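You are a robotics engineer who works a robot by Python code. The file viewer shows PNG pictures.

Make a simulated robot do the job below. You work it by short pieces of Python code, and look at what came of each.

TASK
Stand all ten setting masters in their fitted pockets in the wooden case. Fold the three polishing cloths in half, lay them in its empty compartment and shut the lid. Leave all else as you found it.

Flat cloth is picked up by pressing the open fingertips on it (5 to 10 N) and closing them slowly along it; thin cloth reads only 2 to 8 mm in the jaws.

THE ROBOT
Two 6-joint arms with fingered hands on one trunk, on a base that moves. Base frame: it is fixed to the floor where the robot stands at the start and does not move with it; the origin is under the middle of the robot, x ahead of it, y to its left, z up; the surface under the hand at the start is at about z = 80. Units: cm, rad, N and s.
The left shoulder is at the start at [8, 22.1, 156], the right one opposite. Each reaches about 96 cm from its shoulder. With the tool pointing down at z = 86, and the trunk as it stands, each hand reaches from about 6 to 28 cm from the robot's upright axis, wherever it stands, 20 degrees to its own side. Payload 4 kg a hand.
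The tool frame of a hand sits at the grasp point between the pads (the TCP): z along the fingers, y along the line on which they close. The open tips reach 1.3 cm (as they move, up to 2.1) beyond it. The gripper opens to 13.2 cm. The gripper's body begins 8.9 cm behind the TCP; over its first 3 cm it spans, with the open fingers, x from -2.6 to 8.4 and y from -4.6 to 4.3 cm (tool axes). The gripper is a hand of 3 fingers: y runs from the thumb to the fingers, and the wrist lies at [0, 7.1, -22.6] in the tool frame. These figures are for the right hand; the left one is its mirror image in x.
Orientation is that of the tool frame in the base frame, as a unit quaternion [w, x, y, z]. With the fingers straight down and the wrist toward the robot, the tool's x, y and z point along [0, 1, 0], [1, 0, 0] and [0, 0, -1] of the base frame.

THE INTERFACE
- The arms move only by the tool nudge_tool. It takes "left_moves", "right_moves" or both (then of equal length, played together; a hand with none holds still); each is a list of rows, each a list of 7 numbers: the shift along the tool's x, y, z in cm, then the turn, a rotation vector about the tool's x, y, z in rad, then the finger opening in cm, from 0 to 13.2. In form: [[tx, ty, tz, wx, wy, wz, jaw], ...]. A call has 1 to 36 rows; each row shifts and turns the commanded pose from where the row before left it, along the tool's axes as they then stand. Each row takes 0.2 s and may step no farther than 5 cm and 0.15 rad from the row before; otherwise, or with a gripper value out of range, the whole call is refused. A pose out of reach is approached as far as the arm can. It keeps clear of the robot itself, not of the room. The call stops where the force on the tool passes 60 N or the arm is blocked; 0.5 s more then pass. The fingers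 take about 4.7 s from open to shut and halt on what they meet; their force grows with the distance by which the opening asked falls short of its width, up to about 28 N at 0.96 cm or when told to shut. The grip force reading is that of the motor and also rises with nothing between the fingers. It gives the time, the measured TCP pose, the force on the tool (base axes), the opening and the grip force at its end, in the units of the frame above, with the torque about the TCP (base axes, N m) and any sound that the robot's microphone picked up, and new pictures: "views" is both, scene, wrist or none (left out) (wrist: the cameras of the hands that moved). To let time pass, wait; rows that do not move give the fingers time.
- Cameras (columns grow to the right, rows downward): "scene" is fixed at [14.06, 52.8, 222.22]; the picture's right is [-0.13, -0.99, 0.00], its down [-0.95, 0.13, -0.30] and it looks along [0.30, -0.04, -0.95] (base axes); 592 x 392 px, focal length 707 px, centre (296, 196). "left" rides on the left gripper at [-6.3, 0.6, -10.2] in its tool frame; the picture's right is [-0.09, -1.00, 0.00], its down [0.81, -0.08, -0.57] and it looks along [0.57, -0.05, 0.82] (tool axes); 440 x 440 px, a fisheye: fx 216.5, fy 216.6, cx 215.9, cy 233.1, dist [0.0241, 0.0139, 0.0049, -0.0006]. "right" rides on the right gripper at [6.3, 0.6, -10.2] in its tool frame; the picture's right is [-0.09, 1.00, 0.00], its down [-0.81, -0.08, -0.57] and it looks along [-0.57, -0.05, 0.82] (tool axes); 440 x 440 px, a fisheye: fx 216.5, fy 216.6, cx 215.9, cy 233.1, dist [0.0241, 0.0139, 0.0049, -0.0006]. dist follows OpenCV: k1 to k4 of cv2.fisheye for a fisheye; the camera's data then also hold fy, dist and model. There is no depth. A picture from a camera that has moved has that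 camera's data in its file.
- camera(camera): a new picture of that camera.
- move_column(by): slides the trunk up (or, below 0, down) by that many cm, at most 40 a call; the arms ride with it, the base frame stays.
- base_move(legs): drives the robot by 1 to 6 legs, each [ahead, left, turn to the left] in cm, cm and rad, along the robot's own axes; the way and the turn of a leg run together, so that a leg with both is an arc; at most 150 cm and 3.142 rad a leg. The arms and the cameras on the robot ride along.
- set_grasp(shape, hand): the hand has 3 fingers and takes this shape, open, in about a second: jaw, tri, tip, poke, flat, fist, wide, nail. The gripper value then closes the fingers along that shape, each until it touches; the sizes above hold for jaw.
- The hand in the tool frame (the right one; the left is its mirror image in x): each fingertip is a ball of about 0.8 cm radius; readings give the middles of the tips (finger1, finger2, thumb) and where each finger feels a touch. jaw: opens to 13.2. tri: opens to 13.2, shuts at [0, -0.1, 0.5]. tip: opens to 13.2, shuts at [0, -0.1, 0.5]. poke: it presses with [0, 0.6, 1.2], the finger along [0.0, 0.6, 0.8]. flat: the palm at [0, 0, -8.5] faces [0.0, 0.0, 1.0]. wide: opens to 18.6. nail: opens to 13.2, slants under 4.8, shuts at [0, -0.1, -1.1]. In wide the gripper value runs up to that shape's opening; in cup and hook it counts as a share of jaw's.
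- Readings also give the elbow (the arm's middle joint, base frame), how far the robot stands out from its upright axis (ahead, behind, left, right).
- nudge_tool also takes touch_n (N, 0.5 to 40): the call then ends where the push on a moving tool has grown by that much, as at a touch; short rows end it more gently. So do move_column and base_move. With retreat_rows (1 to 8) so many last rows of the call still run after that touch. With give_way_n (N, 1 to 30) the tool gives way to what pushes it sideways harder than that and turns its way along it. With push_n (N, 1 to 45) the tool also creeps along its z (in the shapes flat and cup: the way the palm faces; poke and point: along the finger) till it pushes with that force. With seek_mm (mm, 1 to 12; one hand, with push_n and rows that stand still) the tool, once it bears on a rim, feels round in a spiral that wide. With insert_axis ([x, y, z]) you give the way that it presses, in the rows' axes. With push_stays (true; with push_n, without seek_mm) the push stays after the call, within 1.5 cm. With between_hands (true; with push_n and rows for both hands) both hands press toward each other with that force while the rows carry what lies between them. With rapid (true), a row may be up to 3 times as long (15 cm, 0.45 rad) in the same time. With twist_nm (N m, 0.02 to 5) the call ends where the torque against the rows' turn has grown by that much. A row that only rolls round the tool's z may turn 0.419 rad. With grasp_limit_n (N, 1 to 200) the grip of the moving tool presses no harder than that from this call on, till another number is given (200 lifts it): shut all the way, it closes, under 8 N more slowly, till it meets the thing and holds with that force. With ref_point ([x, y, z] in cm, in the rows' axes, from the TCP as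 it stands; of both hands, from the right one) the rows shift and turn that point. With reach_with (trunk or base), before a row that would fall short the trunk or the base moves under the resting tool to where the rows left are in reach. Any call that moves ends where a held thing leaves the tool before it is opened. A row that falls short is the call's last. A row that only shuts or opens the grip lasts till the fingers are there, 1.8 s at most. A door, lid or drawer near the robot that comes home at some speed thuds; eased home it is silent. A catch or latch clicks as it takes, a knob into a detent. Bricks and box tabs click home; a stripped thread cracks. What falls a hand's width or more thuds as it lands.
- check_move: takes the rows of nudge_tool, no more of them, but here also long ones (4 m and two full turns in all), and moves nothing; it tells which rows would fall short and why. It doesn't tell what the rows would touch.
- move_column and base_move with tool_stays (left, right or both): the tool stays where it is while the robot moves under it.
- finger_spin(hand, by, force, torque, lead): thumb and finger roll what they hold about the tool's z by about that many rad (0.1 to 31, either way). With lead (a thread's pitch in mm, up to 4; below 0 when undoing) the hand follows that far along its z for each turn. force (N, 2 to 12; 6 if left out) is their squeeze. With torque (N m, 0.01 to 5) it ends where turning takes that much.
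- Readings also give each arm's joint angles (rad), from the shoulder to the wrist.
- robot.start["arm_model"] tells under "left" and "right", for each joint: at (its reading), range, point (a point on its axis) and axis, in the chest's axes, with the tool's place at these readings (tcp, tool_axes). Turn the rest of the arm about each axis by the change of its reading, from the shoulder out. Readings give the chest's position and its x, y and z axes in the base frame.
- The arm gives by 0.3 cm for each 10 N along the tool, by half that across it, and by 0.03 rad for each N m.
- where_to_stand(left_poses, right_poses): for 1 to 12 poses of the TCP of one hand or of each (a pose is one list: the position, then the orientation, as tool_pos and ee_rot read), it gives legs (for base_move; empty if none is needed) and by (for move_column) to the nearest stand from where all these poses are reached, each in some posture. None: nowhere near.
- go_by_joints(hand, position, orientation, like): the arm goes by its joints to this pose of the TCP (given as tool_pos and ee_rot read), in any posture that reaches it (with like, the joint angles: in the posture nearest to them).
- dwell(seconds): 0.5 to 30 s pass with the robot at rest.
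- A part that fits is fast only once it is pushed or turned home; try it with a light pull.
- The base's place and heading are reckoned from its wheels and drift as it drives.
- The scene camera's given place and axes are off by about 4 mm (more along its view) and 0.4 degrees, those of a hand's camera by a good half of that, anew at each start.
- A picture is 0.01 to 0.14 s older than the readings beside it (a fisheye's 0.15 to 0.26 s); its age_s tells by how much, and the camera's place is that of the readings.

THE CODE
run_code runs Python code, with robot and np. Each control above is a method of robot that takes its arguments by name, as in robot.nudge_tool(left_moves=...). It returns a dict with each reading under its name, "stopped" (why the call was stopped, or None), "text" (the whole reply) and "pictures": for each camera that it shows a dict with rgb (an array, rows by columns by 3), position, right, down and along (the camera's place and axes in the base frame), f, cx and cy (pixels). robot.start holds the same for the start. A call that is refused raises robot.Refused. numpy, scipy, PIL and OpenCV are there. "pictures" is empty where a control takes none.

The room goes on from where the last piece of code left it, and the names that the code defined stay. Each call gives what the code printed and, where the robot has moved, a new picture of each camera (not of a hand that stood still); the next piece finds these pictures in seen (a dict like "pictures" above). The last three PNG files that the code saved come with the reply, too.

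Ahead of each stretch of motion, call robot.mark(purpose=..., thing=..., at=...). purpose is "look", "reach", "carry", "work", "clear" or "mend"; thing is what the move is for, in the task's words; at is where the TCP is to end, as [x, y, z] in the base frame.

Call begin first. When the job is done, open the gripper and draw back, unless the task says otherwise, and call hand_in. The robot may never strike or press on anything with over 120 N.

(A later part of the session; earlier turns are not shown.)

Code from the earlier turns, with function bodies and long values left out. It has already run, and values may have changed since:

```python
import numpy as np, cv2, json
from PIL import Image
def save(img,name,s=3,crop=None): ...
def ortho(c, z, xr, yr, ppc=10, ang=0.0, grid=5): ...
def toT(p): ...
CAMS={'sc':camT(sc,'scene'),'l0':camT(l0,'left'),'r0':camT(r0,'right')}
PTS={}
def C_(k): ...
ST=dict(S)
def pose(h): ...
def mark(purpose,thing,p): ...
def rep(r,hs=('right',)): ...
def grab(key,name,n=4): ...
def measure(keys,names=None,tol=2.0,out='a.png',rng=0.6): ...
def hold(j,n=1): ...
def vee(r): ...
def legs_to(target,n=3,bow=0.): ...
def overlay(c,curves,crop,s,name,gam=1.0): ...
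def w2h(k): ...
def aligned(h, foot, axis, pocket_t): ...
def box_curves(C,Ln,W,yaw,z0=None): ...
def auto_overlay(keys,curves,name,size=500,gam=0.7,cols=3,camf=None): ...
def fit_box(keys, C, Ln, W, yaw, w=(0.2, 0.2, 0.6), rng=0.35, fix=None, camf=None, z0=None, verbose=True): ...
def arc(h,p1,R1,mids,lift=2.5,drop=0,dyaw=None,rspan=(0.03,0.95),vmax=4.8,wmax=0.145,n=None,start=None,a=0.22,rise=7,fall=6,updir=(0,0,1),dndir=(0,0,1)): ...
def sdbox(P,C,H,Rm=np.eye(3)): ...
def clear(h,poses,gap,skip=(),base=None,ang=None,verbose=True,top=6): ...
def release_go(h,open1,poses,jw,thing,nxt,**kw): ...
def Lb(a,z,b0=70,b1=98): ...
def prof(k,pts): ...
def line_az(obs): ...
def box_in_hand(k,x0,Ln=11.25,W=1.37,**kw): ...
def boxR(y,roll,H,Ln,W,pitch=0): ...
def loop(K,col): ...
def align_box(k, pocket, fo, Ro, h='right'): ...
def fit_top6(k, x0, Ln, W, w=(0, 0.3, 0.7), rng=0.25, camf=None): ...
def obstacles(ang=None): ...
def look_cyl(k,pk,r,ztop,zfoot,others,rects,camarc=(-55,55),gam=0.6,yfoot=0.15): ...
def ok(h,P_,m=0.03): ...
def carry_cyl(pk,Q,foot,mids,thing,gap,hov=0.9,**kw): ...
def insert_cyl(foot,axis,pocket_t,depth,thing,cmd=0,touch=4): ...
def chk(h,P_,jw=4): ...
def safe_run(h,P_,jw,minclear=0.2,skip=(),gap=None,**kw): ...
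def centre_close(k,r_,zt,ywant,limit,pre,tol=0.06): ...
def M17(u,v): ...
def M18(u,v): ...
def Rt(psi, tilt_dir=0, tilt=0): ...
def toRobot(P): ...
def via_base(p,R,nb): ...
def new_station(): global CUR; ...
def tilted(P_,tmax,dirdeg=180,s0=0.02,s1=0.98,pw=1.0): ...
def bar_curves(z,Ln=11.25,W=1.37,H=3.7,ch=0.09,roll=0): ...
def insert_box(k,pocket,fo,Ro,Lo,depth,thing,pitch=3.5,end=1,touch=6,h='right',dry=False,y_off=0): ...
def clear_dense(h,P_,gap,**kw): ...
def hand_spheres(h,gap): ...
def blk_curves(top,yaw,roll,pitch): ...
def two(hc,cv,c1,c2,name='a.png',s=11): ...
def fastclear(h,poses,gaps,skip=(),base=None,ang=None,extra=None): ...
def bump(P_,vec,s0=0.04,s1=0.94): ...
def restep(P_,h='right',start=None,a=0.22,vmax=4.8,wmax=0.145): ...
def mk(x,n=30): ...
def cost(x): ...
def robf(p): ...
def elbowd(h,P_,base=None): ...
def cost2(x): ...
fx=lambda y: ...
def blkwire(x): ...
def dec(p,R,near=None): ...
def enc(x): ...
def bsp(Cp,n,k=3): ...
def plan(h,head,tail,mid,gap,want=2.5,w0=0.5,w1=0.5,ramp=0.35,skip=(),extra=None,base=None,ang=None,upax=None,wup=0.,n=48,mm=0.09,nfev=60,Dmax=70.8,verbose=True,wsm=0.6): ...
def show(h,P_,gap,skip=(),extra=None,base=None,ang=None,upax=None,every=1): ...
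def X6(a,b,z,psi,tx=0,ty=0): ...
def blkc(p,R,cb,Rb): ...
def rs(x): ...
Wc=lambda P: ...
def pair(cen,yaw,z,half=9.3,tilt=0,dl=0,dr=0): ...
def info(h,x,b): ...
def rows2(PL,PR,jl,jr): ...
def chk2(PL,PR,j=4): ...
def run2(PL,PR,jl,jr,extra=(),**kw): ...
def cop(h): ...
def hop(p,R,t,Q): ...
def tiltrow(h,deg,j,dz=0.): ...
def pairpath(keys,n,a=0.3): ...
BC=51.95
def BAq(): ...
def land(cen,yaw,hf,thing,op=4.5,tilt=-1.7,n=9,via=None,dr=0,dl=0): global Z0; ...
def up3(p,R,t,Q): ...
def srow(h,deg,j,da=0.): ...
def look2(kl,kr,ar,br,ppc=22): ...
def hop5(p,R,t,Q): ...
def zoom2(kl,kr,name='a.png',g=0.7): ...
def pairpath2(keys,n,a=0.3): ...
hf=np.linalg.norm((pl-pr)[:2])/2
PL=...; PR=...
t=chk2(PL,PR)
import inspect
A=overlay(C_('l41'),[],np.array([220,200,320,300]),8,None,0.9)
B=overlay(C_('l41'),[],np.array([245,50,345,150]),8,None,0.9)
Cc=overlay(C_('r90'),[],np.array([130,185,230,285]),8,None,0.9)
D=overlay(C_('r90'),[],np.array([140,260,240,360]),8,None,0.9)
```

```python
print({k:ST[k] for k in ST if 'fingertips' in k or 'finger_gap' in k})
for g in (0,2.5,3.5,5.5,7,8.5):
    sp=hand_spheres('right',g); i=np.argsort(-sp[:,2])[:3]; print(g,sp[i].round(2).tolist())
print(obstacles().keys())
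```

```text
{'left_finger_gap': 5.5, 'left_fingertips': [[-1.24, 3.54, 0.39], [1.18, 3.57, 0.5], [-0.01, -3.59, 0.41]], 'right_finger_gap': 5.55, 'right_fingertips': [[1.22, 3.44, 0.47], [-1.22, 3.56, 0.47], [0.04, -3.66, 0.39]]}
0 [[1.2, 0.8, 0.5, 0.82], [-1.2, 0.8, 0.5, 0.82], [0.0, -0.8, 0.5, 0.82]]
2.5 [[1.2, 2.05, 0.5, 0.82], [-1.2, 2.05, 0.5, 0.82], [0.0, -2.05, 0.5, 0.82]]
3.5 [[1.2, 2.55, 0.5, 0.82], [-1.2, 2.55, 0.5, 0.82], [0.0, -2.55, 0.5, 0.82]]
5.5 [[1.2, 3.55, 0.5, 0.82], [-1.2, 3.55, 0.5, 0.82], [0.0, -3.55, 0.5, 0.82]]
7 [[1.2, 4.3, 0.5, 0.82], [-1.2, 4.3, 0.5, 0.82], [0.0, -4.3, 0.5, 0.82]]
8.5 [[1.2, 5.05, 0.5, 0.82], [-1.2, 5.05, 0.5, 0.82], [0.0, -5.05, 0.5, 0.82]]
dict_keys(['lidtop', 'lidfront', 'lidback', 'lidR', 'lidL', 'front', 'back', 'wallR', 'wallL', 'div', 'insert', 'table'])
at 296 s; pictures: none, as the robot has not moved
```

```python
def comb_pose(at,b,zt,g,tilt):
    """thumb tip centre at (at,b,zt)"""
    R=Rt(180,180,tilt); return np.array([at,b,zt])-R@np.array([0,-(g/2+0.8),0.42]),R
for tilt in(-3,-5):
  for at in(62.0,62.6):
    for g in(1.3,6.5,7.0,7.5,8.0):
        out=[]
        for h,b in(('left',60.5),('right',43.0)):
            x=comb_pose(at,b,82.35,g,tilt); o=clear(h,[x],g,verbose=False,top=3); out.append(([(k,v[0]) for k,v in o],info(h,x,None)[-22:]))
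        f=x[0]+x[1]@[0,g/2+.8,.47]
        print(tilt,at,g,'finger',f[[0,2]].round(2),out)
```

```text
-3 62.0 1.3 finger [59.1  82.45] [([('table', 1.55), ('back', 1.78), ('lidback', 1.92)], '.7] m 0.26 D 64.6 e 32'), ([('table', 1.55), ('back', 1.78), ('lidback', 1.92)], '.5] m 0.48 D 66.0 e 32')]
-3 62.0 6.5 finger [53.91 82.72] [([('table', 1.55), ('front', 2.13), ('back', 3.4)], '.7] m 0.28 D 63.0 e 30'), ([('table', 1.55), ('front', 2.13), ('back', 3.4)], '.5] m 0.50 D 64.3 e 30')]
-3 62.0 7.0 finger [53.41 82.75] [([('table', 1.55), ('front', 1.8), ('back', 3.56)], '.7] m 0.28 D 62.8 e 30'), ([('table', 1.55), ('front', 1.8), ('wallR', 3.4)], '.5] m 0.50 D 64.2 e 30')]
-3 62.0 7.5 finger [52.91 82.78] [([('front', 1.45), ('table', 1.55), ('back', 3.72)], '.7] m 0.28 D 62.7 e 30'), ([('front', 1.45), ('table', 1.55), ('wallR', 3.4)], '.5] m 0.51 D 64.0 e 30')]
-3 62.0 8.0 finger [52.41 82.8 ] [([('front', 1.04), ('table', 1.55), ('div', 3.8)], '.7] m 0.29 D 62.5 e 30'), ([('front', 1.04), ('table', 1.55), ('wallR', 3.4)], '.5] m 0.51 D 63.9 e 30')]
-3 62.6 1.3 finger [59.7  82.45] [([('back', 1.3), ('lidback', 1.38), ('table', 1.55)], '.7] m 0.26 D 65.0 e 32'), ([('back', 1.3), ('lidback', 1.38), ('table', 1.55)], '.5] m 0.48 D 66.3 e 32')]
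-3 62.6 6.5 finger [54.51 82.72] [([('table', 1.55), ('front', 2.7), ('back', 2.85)], '.7] m 0.28 D 63.3 e 30'), ([('table', 1.55), ('front', 2.7), ('back', 2.85)], '.5] m 0.50 D 64.7 e 31')]
-3 62.6 7.0 finger [54.01 82.75] [([('table', 1.55), ('front', 2.35), ('back', 3.01)], '.7] m 0.28 D 63.2 e 30'), ([('table', 1.55), ('front', 2.35), ('back', 3.01)], '.5] m 0.50 D 64.5 e 31')]
-3 62.6 7.5 finger [53.51 82.78] [([('table', 1.55), ('front', 2.02), ('back', 3.17)], '.7] m 0.28 D 63.0 e 30'), ([('table', 1.55), ('front', 2.02), ('back', 3.17)], '.5] m 0.50 D 64.4 e 30')]
-3 62.6 8.0 finger [53.01 82.8 ] [([('table', 1.55), ('front', 1.63), ('back', 3.33)], '.7] m 0.28 D 62.8 e 30'), ([('table', 1.55), ('front', 1.63), ('back', 3.33)], '.5] m 0.50 D 64.2 e 30')]
-5 62.0 1.3 finger [59.11 82.55] [([('table', 1.55), ('back', 1.61), ('lidback', 1.71)], '.8] m 0.24 D 64.9 e 32'), ([('table', 1.55), ('back', 1.61), ('lidback', 1.71)], '.6] m 0.45 D 66.3 e 32')]
-5 62.0 6.5 finger [53.93 83.01] [([('table', 1.55), ('front', 2.37), ('back', 3.25)], '.7] m 0.25 D 63.2 e 31'), ([('table', 1.55), ('front', 2.37), ('back', 3.25)], '.5] m 0.46 D 64.6 e 31')]
-5 62.0 7.0 finger [53.43 83.05] [([('table', 1.55), ('front', 1.98), ('back', 3.42)], '.7] m 0.26 D 63.0 e 30'), ([('table', 1.55), ('front', 1.98), ('back', 3.42)], '.5] m 0.47 D 64.4 e 31')]
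-5 62.0 7.5 finger [52.93 83.09] [([('table', 1.55), ('front', 1.56), ('back', 3.58)], '.7] m 0.26 D 62.9 e 30'), ([('table', 1.55), ('front', 1.56), ('wallR', 3.42)], '.5] m 0.47 D 64.2 e 30')]
-5 62.0 8.0 finger [52.43 83.14] [([('front', 1.11), ('table', 1.55), ('back', 3.74)], '.7] m 0.26 D 62.7 e 30'), ([('front', 1.11), ('table', 1.55), ('wallR', 3.43)], '.5] m 0.47 D 64.1 e 30')]
-5 62.6 1.3 finger [59.71 82.55] [([('back', 1.13), ('lidback', 1.17), ('table', 1.55)], '.8] m 0.24 D 65.3 e 33'), ([('back', 1.13), ('lidback', 1.17), ('table', 1.55)], '.6] m 0.45 D 66.6 e 33')]
-5 62.6 6.5 finger [54.53 83.01] [([('table', 1.55), ('back', 2.71), ('front', 2.92)], '.8] m 0.25 D 63.5 e 31'), ([('table', 1.55), ('back', 2.71), ('front', 2.92)], '.5] m 0.46 D 64.9 e 31')]
-5 62.6 7.0 finger [54.03 83.05] [([('table', 1.55), ('front', 2.57), ('back', 2.87)], '.8] m 0.25 D 63.4 e 31'), ([('table', 1.55), ('front', 2.57), ('back', 2.87)], '.5] m 0.46 D 64.8 e 31')]
-5 62.6 7.5 finger [53.53 83.09] [([('table', 1.55), ('front', 2.16), ('back', 3.03)], '.7] m 0.25 D 63.2 e 31'), ([('table', 1.55), ('front', 2.16), ('back', 3.03)], '.5] m 0.46 D 64.6 e 31')]
-5 62.6 8.0 finger [53.03 83.14] [([('table', 1.55), ('front', 1.71), ('back', 3.19)], '.7] m 0.25 D 63.0 e 30'), ([('table', 1.55), ('front', 1.71), ('back', 3.19)], '.5] m 0.47 D 64.4 e 31')]
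at 296 s; pictures: none, as the robot has not moved
```

```python
AT=62.3; BL,BR=60.5,43.0; TL=-3
xl=comb_pose(AT,BL,82.65,1.3,TL); xr=comb_pose(AT,BR,82.65,1.3,TL); C=(xl[0]+xr[0])/2; hf=(BL-BR)/2
keys=[(np.array([56.5,49.5,92.3]),0,0,9.0),(C+[-0.6,0,6],0,TL+1,hf),(C+[0,0,2.5],0,TL,hf),(C,0,TL,hf)]
n=10; PL,PR=pairpath(keys,n,0.4); J=np.maximum(1.3,5.5-0.6*np.arange(1,n+1))
for h,P_ in(('left',PL),('right',PR)): clear_dense(h,P_,J+0.6,top=3)
t=chk2(PL,PR); print(t[:120])
if t.startswith('every'):
    mark('reach','purple polishing cloth (smooth its fold)',PR[-1][0]); run2(PL,PR,J,J)
    Z0={h:(toT(ST[h+'_wrist_force']),toT(ST[h+'_ft_torque'])) for h in('left','right')}
    mark('work','purple polishing cloth (smooth its fold)',PR[-1][0]-[0,0,.3])
    rep(robot.nudge_tool(left_moves=hold(1.3,3),right_moves=hold(1.3,3),push_n=5,views='none'),('left','right')); print(cop('left'),cop('right'))
    grab('l42','left'); grab('r91','right'); save(np.hstack([CAMS['l42']['rgb'],CAMS['r91']['rgb']]),'a.png',2)
```

```text
n 19 clear [('back', (1.65, 18, 30)), ('lidback', (1.75, 18, 31)), ('table', (1.83, 18, 24))] | margin (np.float64(0.23), np.float64(64.6), np.float64(0.06))
n 19 clear [('back', (1.65, 18, 30)), ('lidback', (1.75, 18, 31)), ('table', (1.83, 18, 24))] | margin (np.float64(0.24), np.float64(65.9), np.float64(0.07))
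every row is in reach / left fingertips at the last pose, as now bent (base frame): [[39.0, 73.7, 82.8], [39.6, 71.4, 82
t 298.9 stopped: None
 left p [60.86 60.46 83.17] yaw 179.7 z-axis [-0.048 -0.003 -0.999] F [-0.1  0.8 -0.2] T [-0.11  0.03  0.03] gap 1.3 grip 0.0
 right p [60.88 42.98 83.23] yaw 179.9 z-axis [-0.049 -0.002 -0.999] F [ 0.1 -0.   0.6] T [-0.02  0.06  0.01] gap 1.27 grip 0.0 
 left_fingertips: [[-1.22, 1.43, 0.53], [1.16, 1.34, 0.47], [0.04, -1.5, 0.36]] | right_fingertips: [[1.19, 1.47, 0.47], [-1.22, 1.36, 0.49], [0.06, -1.48, 0.47]] | left joints allow a turn about the tool's z of: [0.0, -1.745] | right joints allow a turn about the tool's z of: [1.396, -0.175] | base [ 7.2150e+00  4.8615e+01 -2.0000e-03  1.5597e+02]
t 300.1 stopped: None
 left p [60.97 60.46 83.01] yaw 179.7 z-axis [-0.043 -0.003 -0.999] F [-0.9  0.5  5.5] T [-0.13 -0.06  0.03] gap 1.23 grip 0.1
 right p [60.86 43.   83.01] yaw 179.9 z-axis [-0.046 -0.002 -0.999] F [-0.3  0.4  3.8] T [-0.05  0.01  0.  ] gap 1.35 grip 0.0 
 left_mean force: [-0.48, 0.4, 3.59] | left_fingertips: [[-1.24, 1.5, 0.56], [1.16, 1.34, 0.47], [-0.03, -1.4, 0.37]] | right_mean force: [-0.01, -0.07, 2.61] | right_fingertips: [[1.23, 1.34, 0.48], [-1.22, 1.36, 0.49], [0.06, -1.48, 0.47]] | left joints allow a turn about the tool's z of: [0.0, -1.745] | right joints allow a turn about the tool's z of: [1.396, -0.175] | base [ 7.2150e+00  4.8615e+01 -2.0000e-03  1.5598e+02]
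(np.float64(5.7), np.float64(-0.8), np.float64(1.7)) (np.float64(3.2), np.float64(-0.4), np.float64(1.5))
at 300 s; pictures: scene, right, left, a.png
```

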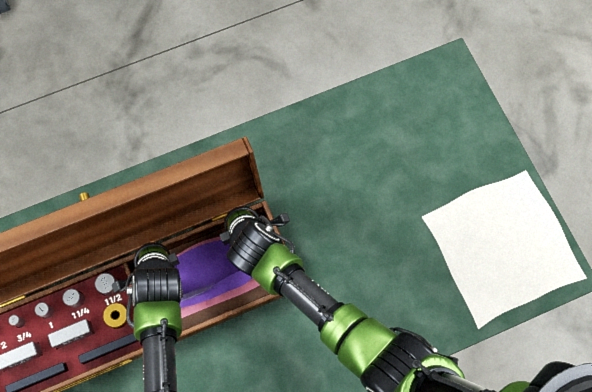

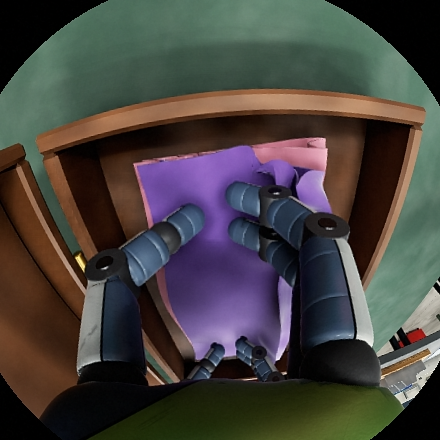

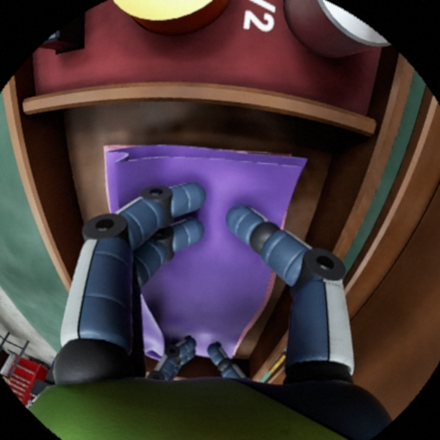

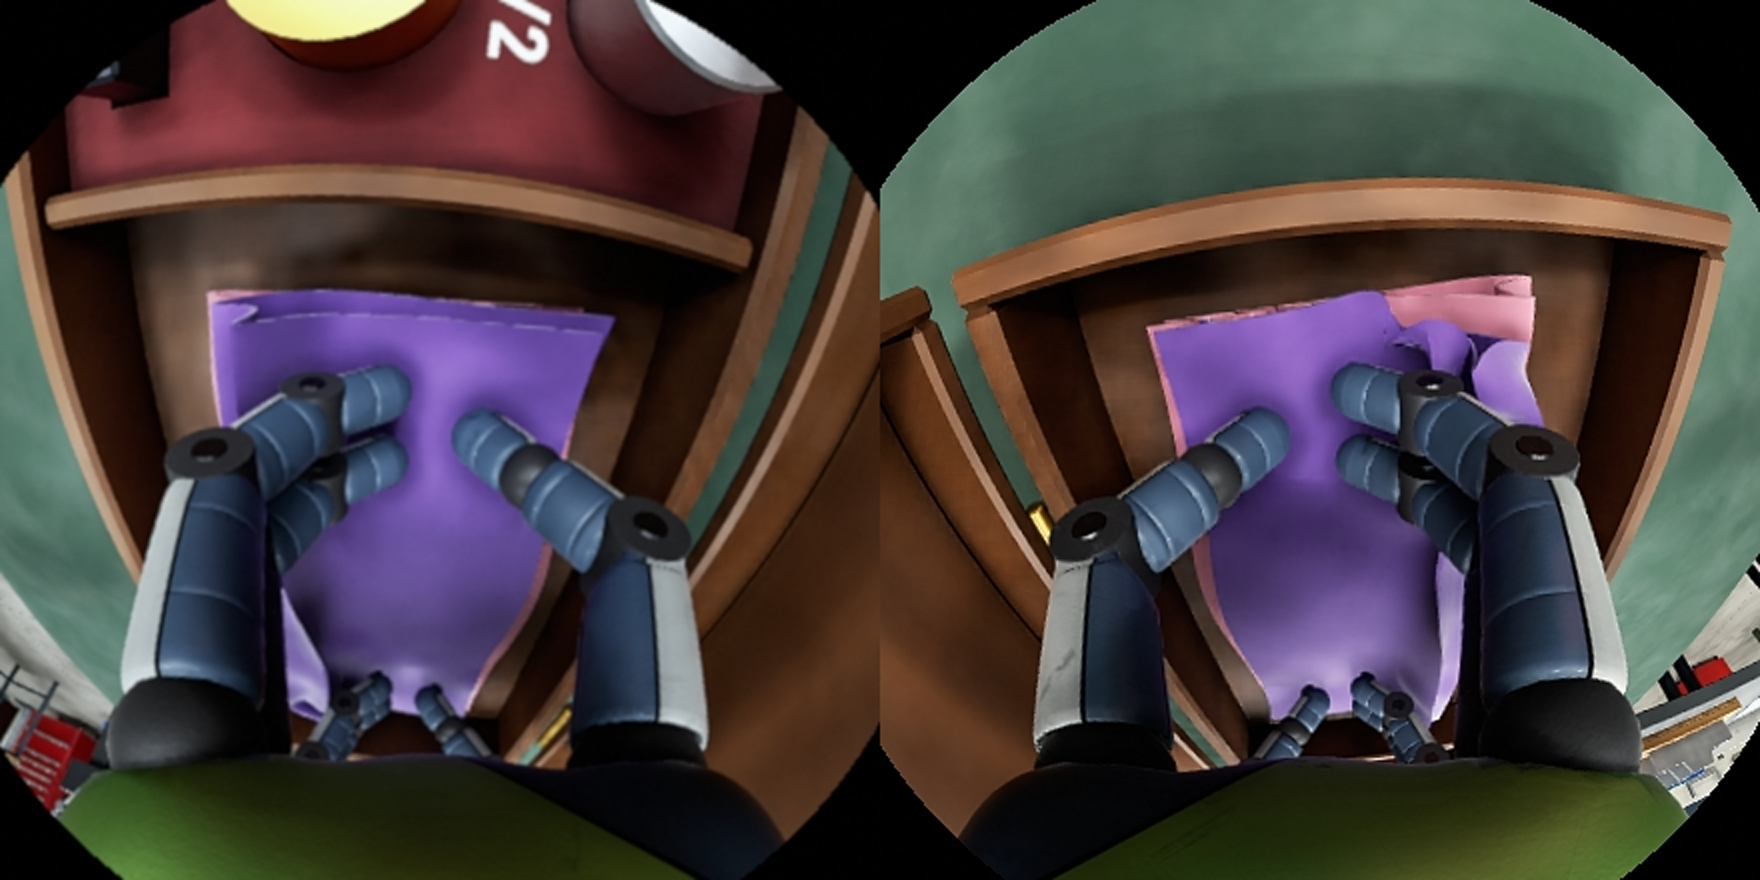

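```python
def combrows(dz0): return [[0,0.225,dz0 if i==0 else 0,0,0,0,1.3+0.45*(i+1)] for i in range(13)]
mark('work','purple polishing cloth (smooth its fold)',pose('right')[0]+[-2.9,0,0.15])
rep(robot.nudge_tool(left_moves=combrows(0),right_moves=combrows(0.05),views='none'),('left','right')); print(cop('left'),cop('right'))
grab('l43','left'); grab('r92','right'); save(np.hstack([CAMS['l43']['rgb'],CAMS['r92']['rgb']]),'a.png',2)
Image.fromarray(np.vstack([ortho(C_(k),81.7,(48,70),(34,70),26,0,2) for k in('l43','r92')])).save('b.png')
```

```text
t 303.3 stopped: None
 left p [58.21 60.47 83.1 ] yaw 179.7 z-axis [-0.039 -0.005 -0.999] F [1.2 0.4 2. ] T [-0.09 -0.11  0.01] gap 7.15 grip 0.0
 right p [58.02 43.   83.05] yaw 179.9 z-axis [-0.046 -0.002 -0.999] F [-0.3  0.2  2.9] T [-0.02  0.01  0.  ] gap 6.95 grip 0.1 
 left_fingertips: [[-1.26, 4.35, 0.48], [1.21, 4.28, 0.5], [0.06, -4.6, 0.47]] | right_fingertips: [[1.28, 4.31, 0.47], [-1.17, 4.29, 0.45], [0.04, -4.39, 0.38]] | left joints allow a turn about the tool's z of: [0.0, -2.269] | right joints allow a turn about the tool's z of: [1.745, -0.175] | base [ 7.2150e+00  4.8615e+01 -2.0000e-03  1.5597e+02]
(np.float64(2.2), np.float64(1.3), np.float64(5.53)) (np.float64(2.3), np.float64(-0.4), np.float64(2.41))
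at 304 s; pictures: scene, right, left, a.png, b.png
```

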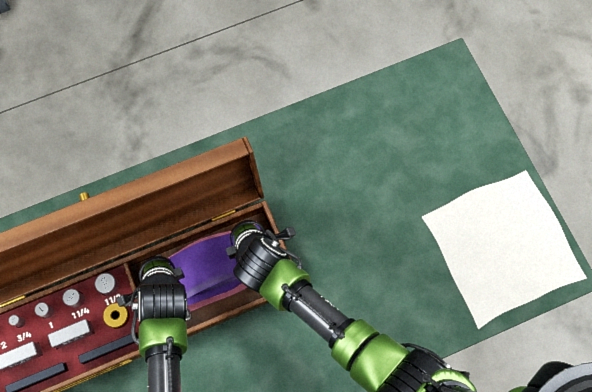

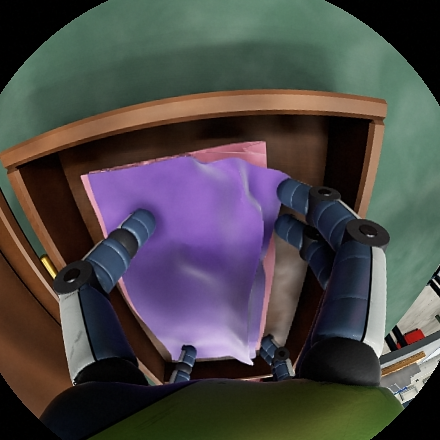

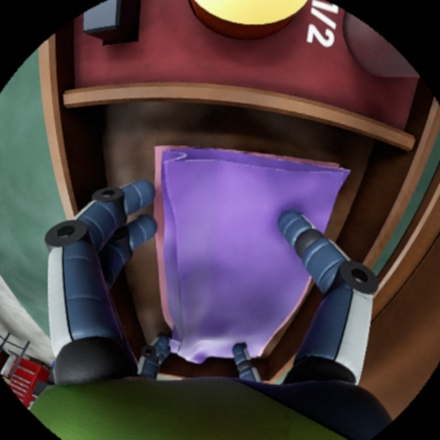

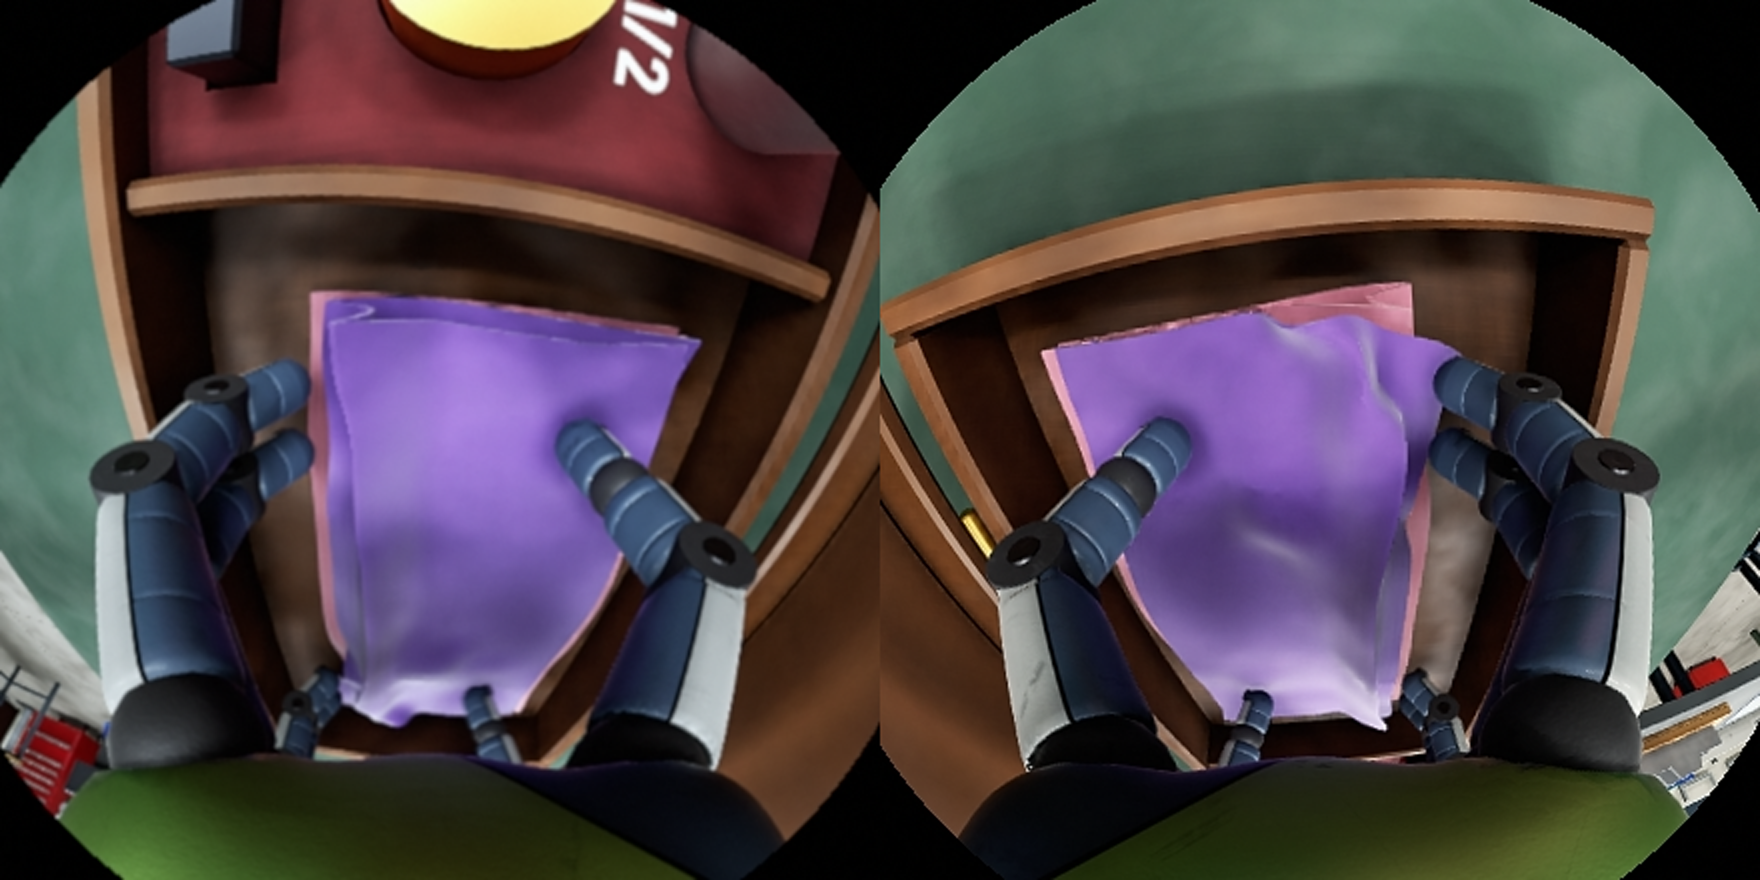

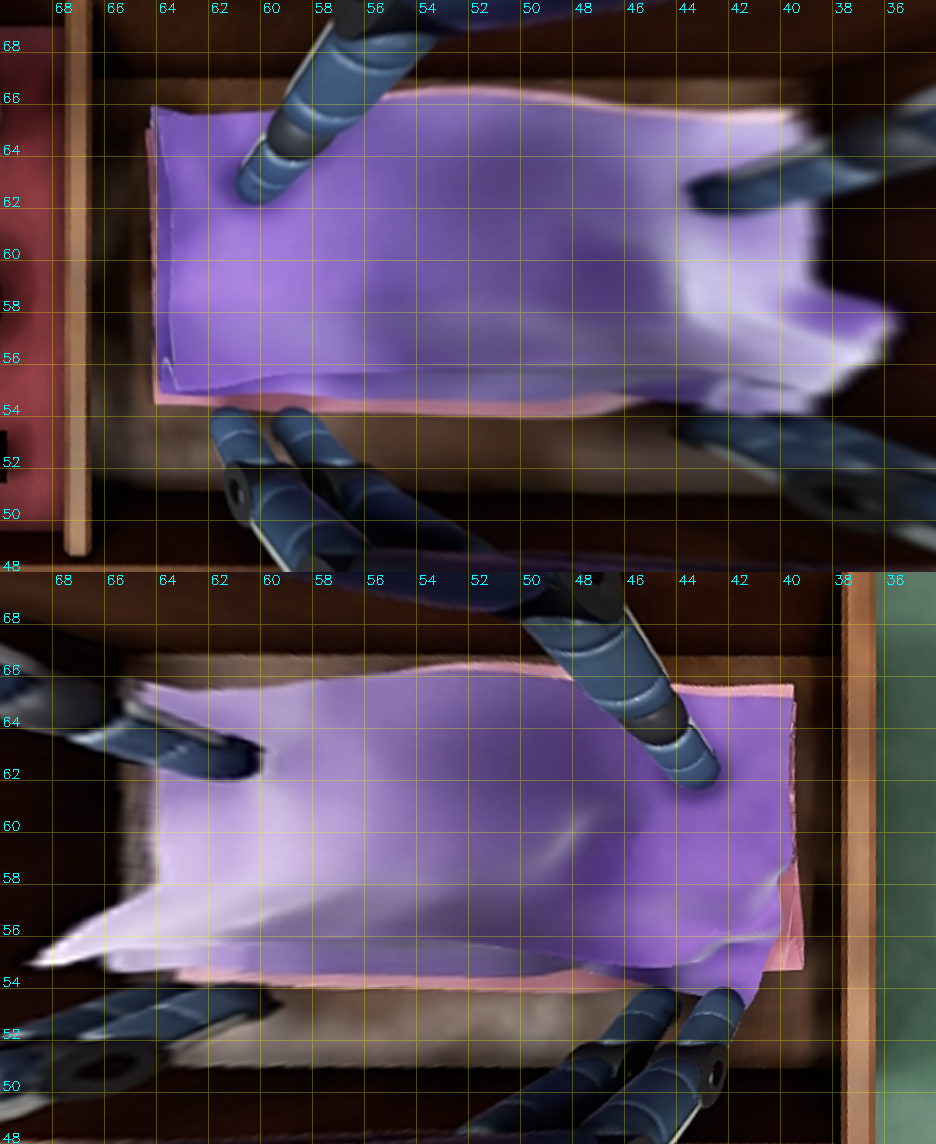

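```python
print({k:ST[k] for k in ST if k.startswith(('stands','trunk','chest'))})
print({k:PTS[k].round(2) for k in PTS if k.startswith('wh')})
for nb in((-2,0,0,156),(-2,-2,0,156),(-2,-4,0,156),(-4,-2,0,156)):
    for z,t in((81.3,-1),(98.3,0)):
        L_,R_=pair((41.2,-5.2),0,z,half=9.35,tilt=t); print(nb,z,info('left',L_,nb),'|',info('right',R_,nb))
c=C_('s60'); Image.fromarray(ortho(c,80.0,(24,58),(-22,12),26,0,2)).save('a.png')
```

```text
{'trunk travel left (down, up)': [-81.2, 2.8], 'stands out': [59.0, 29.0, 31.0, 32.0], 'chest position': [-5.69, 47.97, 155.97], 'chest axes': [[0.9644, 0.2644, -0.0014], [-0.2644, 0.9644, -0.0001], [0.0013, 0.0005, 1.0]]}
{'whFL': array([53.5 ,  7.4 , 79.99]), 'whFR': array([ 53.92, -17.6 ,  80.11]), 'whNL': array([28.14,  7.23, 79.99]), 'whNR': array([ 28.56, -17.87,  80.06])}
(-2, 0, 0, 156) 81.3 [-0.6 -0.   1.3 -0.5 -0.7 -2.3] m 0.74 D 61.9 e 28 | [-0.3 -0.2  1.4 -0.3 -0.6 -2.7] m 0.30 D 59.8 e 27
(-2, 0, 0, 156) 98.3 [-0.6 -0.1  1.9 -0.4 -1.2 -2.5] m 0.48 D 48.4 e 27 | [-0.3 -0.2  2.  -0.2 -1.1 -2.8] m 0.16 D 45.6 e 26
(-2, -2, 0, 156) 81.3 [-0.5 -0.1  1.3 -0.5 -0.7 -2.3] m 0.67 D 61.4 e 28 | [-0.3 -0.1  1.4 -0.4 -0.6 -2.6] m 0.40 D 60.1 e 27
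(-2, -2, 0, 156) 98.3 [-0.5 -0.2  1.9 -0.4 -1.1 -2.6] m 0.42 D 47.7 e 27 | [-0.3 -0.2  2.  -0.2 -1.1 -2.8] m 0.23 D 46.0 e 26
(-2, -4, 0, 156) 81.3 [-0.5 -0.1  1.3 -0.5 -0.7 -2.4] m 0.59 D 60.9 e 27 | [-0.4 -0.1  1.4 -0.4 -0.6 -2.5] m 0.50 D 60.4 e 27
(-2, -4, 0, 156) 98.3 [-0.5 -0.2  1.9 -0.3 -1.1 -2.6] m 0.37 D 47.1 e 27 | [-0.4 -0.2  2.  -0.3 -1.1 -2.7] m 0.29 D 46.4 e 27
(-4, -2, 0, 156) 81.3 [-0.5 -0.   1.3 -0.5 -0.7 -2.4] m 0.63 D 62.4 e 28 | [-0.3 -0.1  1.3 -0.3 -0.6 -2.6] m 0.37 D 61.0 e 28
(-4, -2, 0, 156) 98.3 [-0.5 -0.1  1.9 -0.3 -1.1 -2.6] m 0.39 D 48.9 e 27 | [-0.3 -0.2  1.9 -0.2 -1.1 -2.8] m 0.20 D 47.2 e 27
at 304 s; pictures: a.png
```

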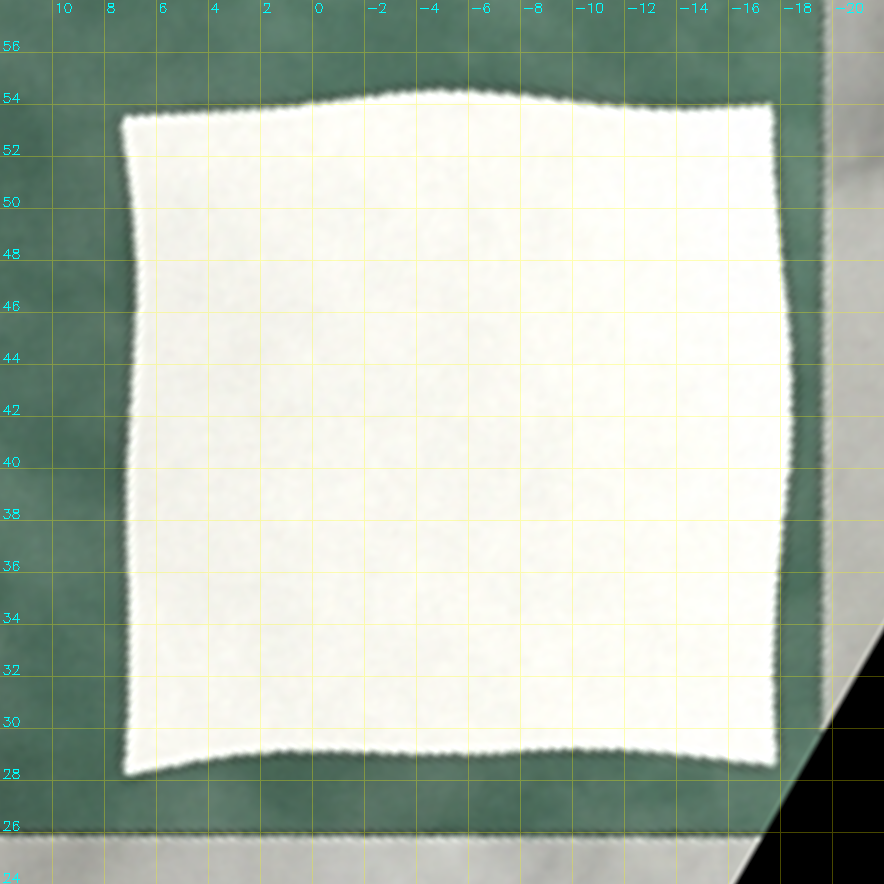

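```python
(pl,Rl),(pr,Rr)=pose('left'),pose('right'); c0=(pl+pr)/2
keys=[(c0+[-0.35,0,1.2],0,-2.5,8.75),(c0+[-0.5,0,4.5],0,-2,8.8),(np.array([55.0,48.5,91.3]),0.4,-1.3,9.1),(np.array([50.6,44.2,92.3]),0.8,-1,9.4)]
n=9; PL,PR=pairpath(keys,n,0.35); J=np.array([7.6,7.6,7.6,7.2,6.7,6.2,5.7,5.5,5.5])
for h,P_ in(('left',PL),('right',PR)): clear_dense(h,P_,J,top=3)
t=chk2(PL,PR); print(t[:120])
if t.startswith('every'):
    mark('clear','purple polishing cloth',PR[-1][0]); run2(PL,PR,J,J)
    grab('l44','left'); grab('r93','right'); grab('s61','scene'); save(np.hstack([CAMS['l44']['rgb'],CAMS['r93']['rgb']]),'a.png',2)
    Image.fromarray(np.vstack([ortho(C_(k),81.7,(48,70),(34,70),22,0,2) for k in('l44','r93','s61')])).save('b.png')
```

```text
n 17 clear [('front', (1.75, 3, 12)), ('table', (2.36, 0, 24)), ('back', (3.52, 0, 29))] | margin (np.float64(0.27), np.float64(62.2), np.float64(0.05))
n 17 clear [('front', (1.75, 3, 12)), ('table', (2.32, 0, 24)), ('wallR', (3.33, 3, 0))] | margin (np.float64(0.19), np.float64(63.6), np.float64(0.06))
every row is in reach / left fingertips at the last pose, as now bent (base frame): [[30.0, 64.0, 91.8], [30.7, 61.6, 91
t 305.8 stopped: None
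 left p [50.4  53.56 92.19] yaw 180.8 z-axis [-0.028  0.004 -1.   ] F [ 0.3  1.1 -1.1] T [-0.16  0.03  0.  ] gap 5.47 grip 0.0
 right p [50.76 34.77 92.23] yaw 180.9 z-axis [-0.028  0.004 -1.   ] F [ 0.2 -0.1 -0.1] T [0.   0.04 0.  ] gap 5.47 grip 0.0 
 left_fingertips: [[-1.22, 3.62, 0.55], [1.16, 3.55, 0.6], [-0.06, -3.75, 0.41]] | right_fingertips: [[1.18, 3.51, 0.47], [-1.3, 3.63, 0.46], [-0.02, -3.59, 0.34]] | left joints allow a turn about the tool's z of: [0.349, -1.571] | right joints allow a turn about the tool's z of: [1.92, 0.0] | base [ 7.2150e+00  4.8615e+01 -2.0000e-03  1.5597e+02]
at 306 s; pictures: scene, right, left, a.png, b.png
```

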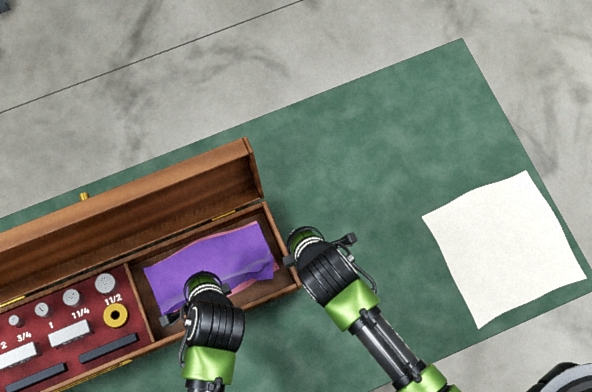

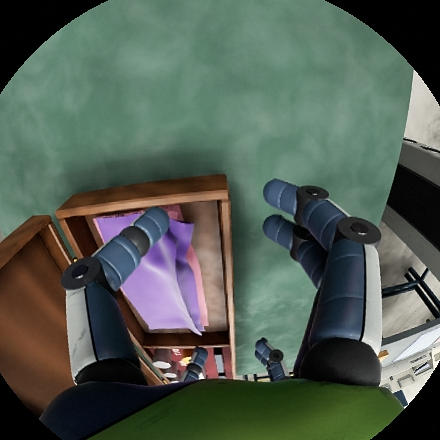

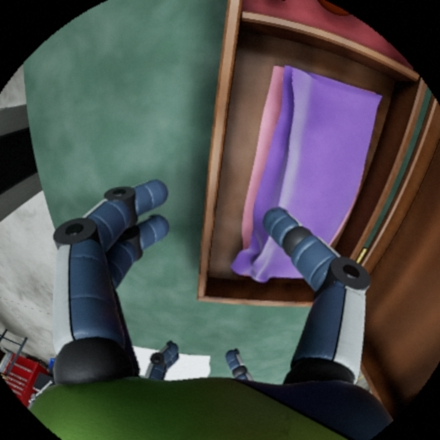

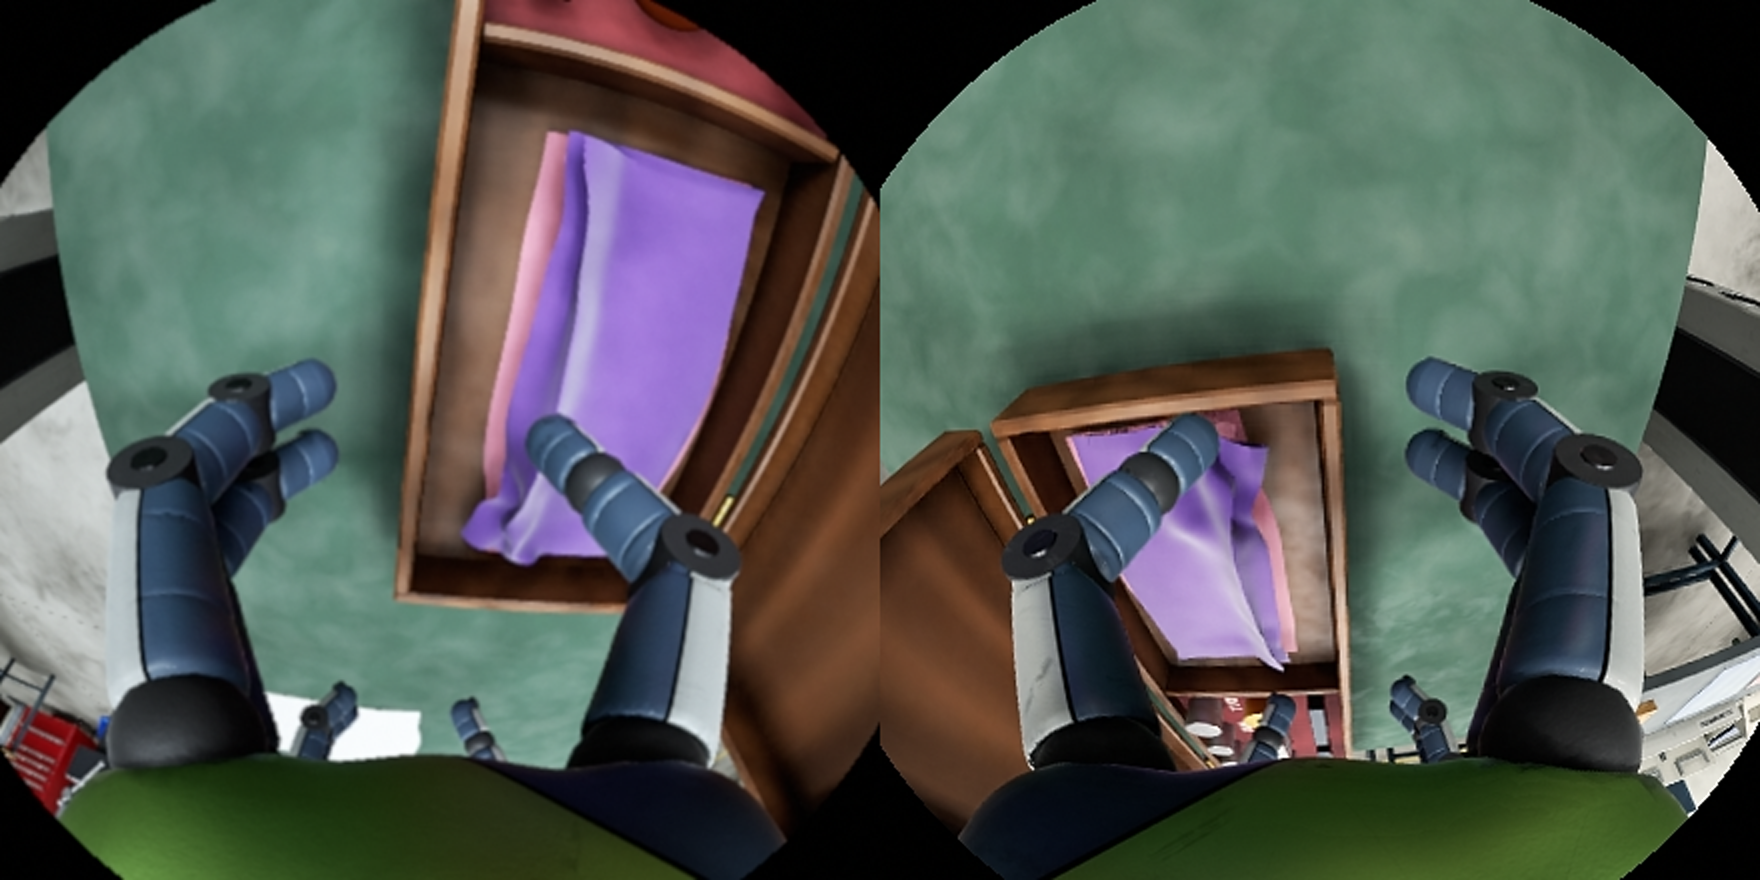

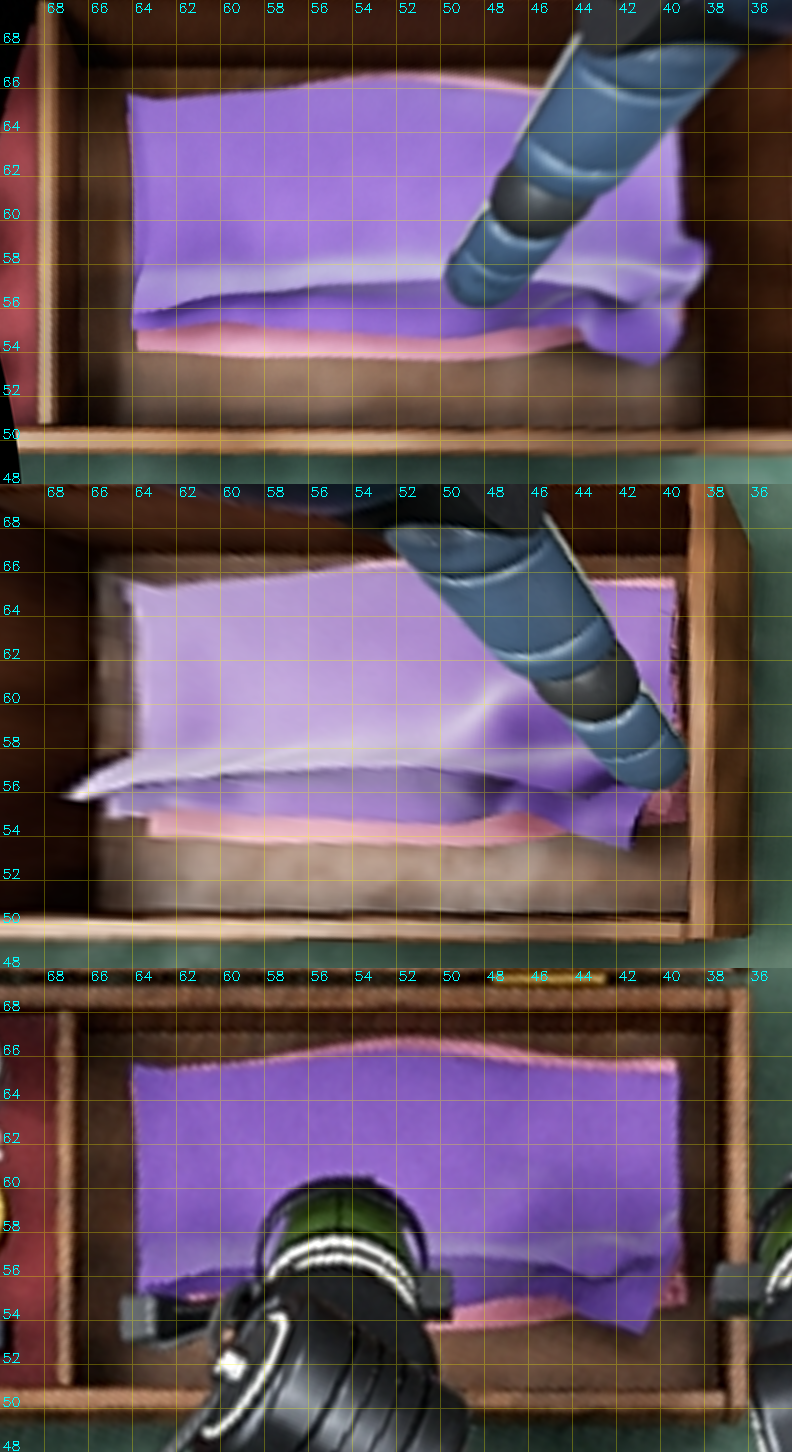

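```python
nb=(-2,-1.2,0); L=legs_to(nb,n=1); print(L)
mark('reach','white polishing cloth',[41.5,-15,92.2])
rep(robot.base_move(legs=L),('left','right')); new_station()
grab('l45','left'); grab('r94','right'); grab('s62','scene'); save(np.hstack([CAMS['l45']['rgb'],CAMS['r94']['rgb']]),'a.png',2)
measure(['r94','l45'],['whFL','whFR','whNL','whNR'],tol=14,out='b.png',rng=1.2)
```

```text
[[-9.156803642416676, -49.82616680678731, 0.002323209013540211]]
t 309.1 stopped: None
 left p [41.18  4.87 92.11] yaw 181.0 z-axis [-0.03   0.002 -1.   ] F [ 0.1  0.4 -0.6] T [-0.06  0.01  0.01] gap 5.47 grip 0.1
 right p [ 41.64 -13.91  92.23] yaw 181.2 z-axis [-0.022 -0.002 -1.   ] F [-0.3 -0.1  0.4] T [-0.01 -0.06  0.  ] gap 5.47 grip 0.0 
 left_fingertips: [[-1.22, 3.62, 0.55], [1.16, 3.55, 0.6], [-0.06, -3.75, 0.41]] | right_fingertips: [[1.18, 3.51, 0.47], [-1.3, 3.63, 0.46], [-0.02, -3.59, 0.34]] | base [ -1.847  -0.187  -0.    155.97 ]
at 309 s; pictures: scene, right, left, a.png, b.png
```

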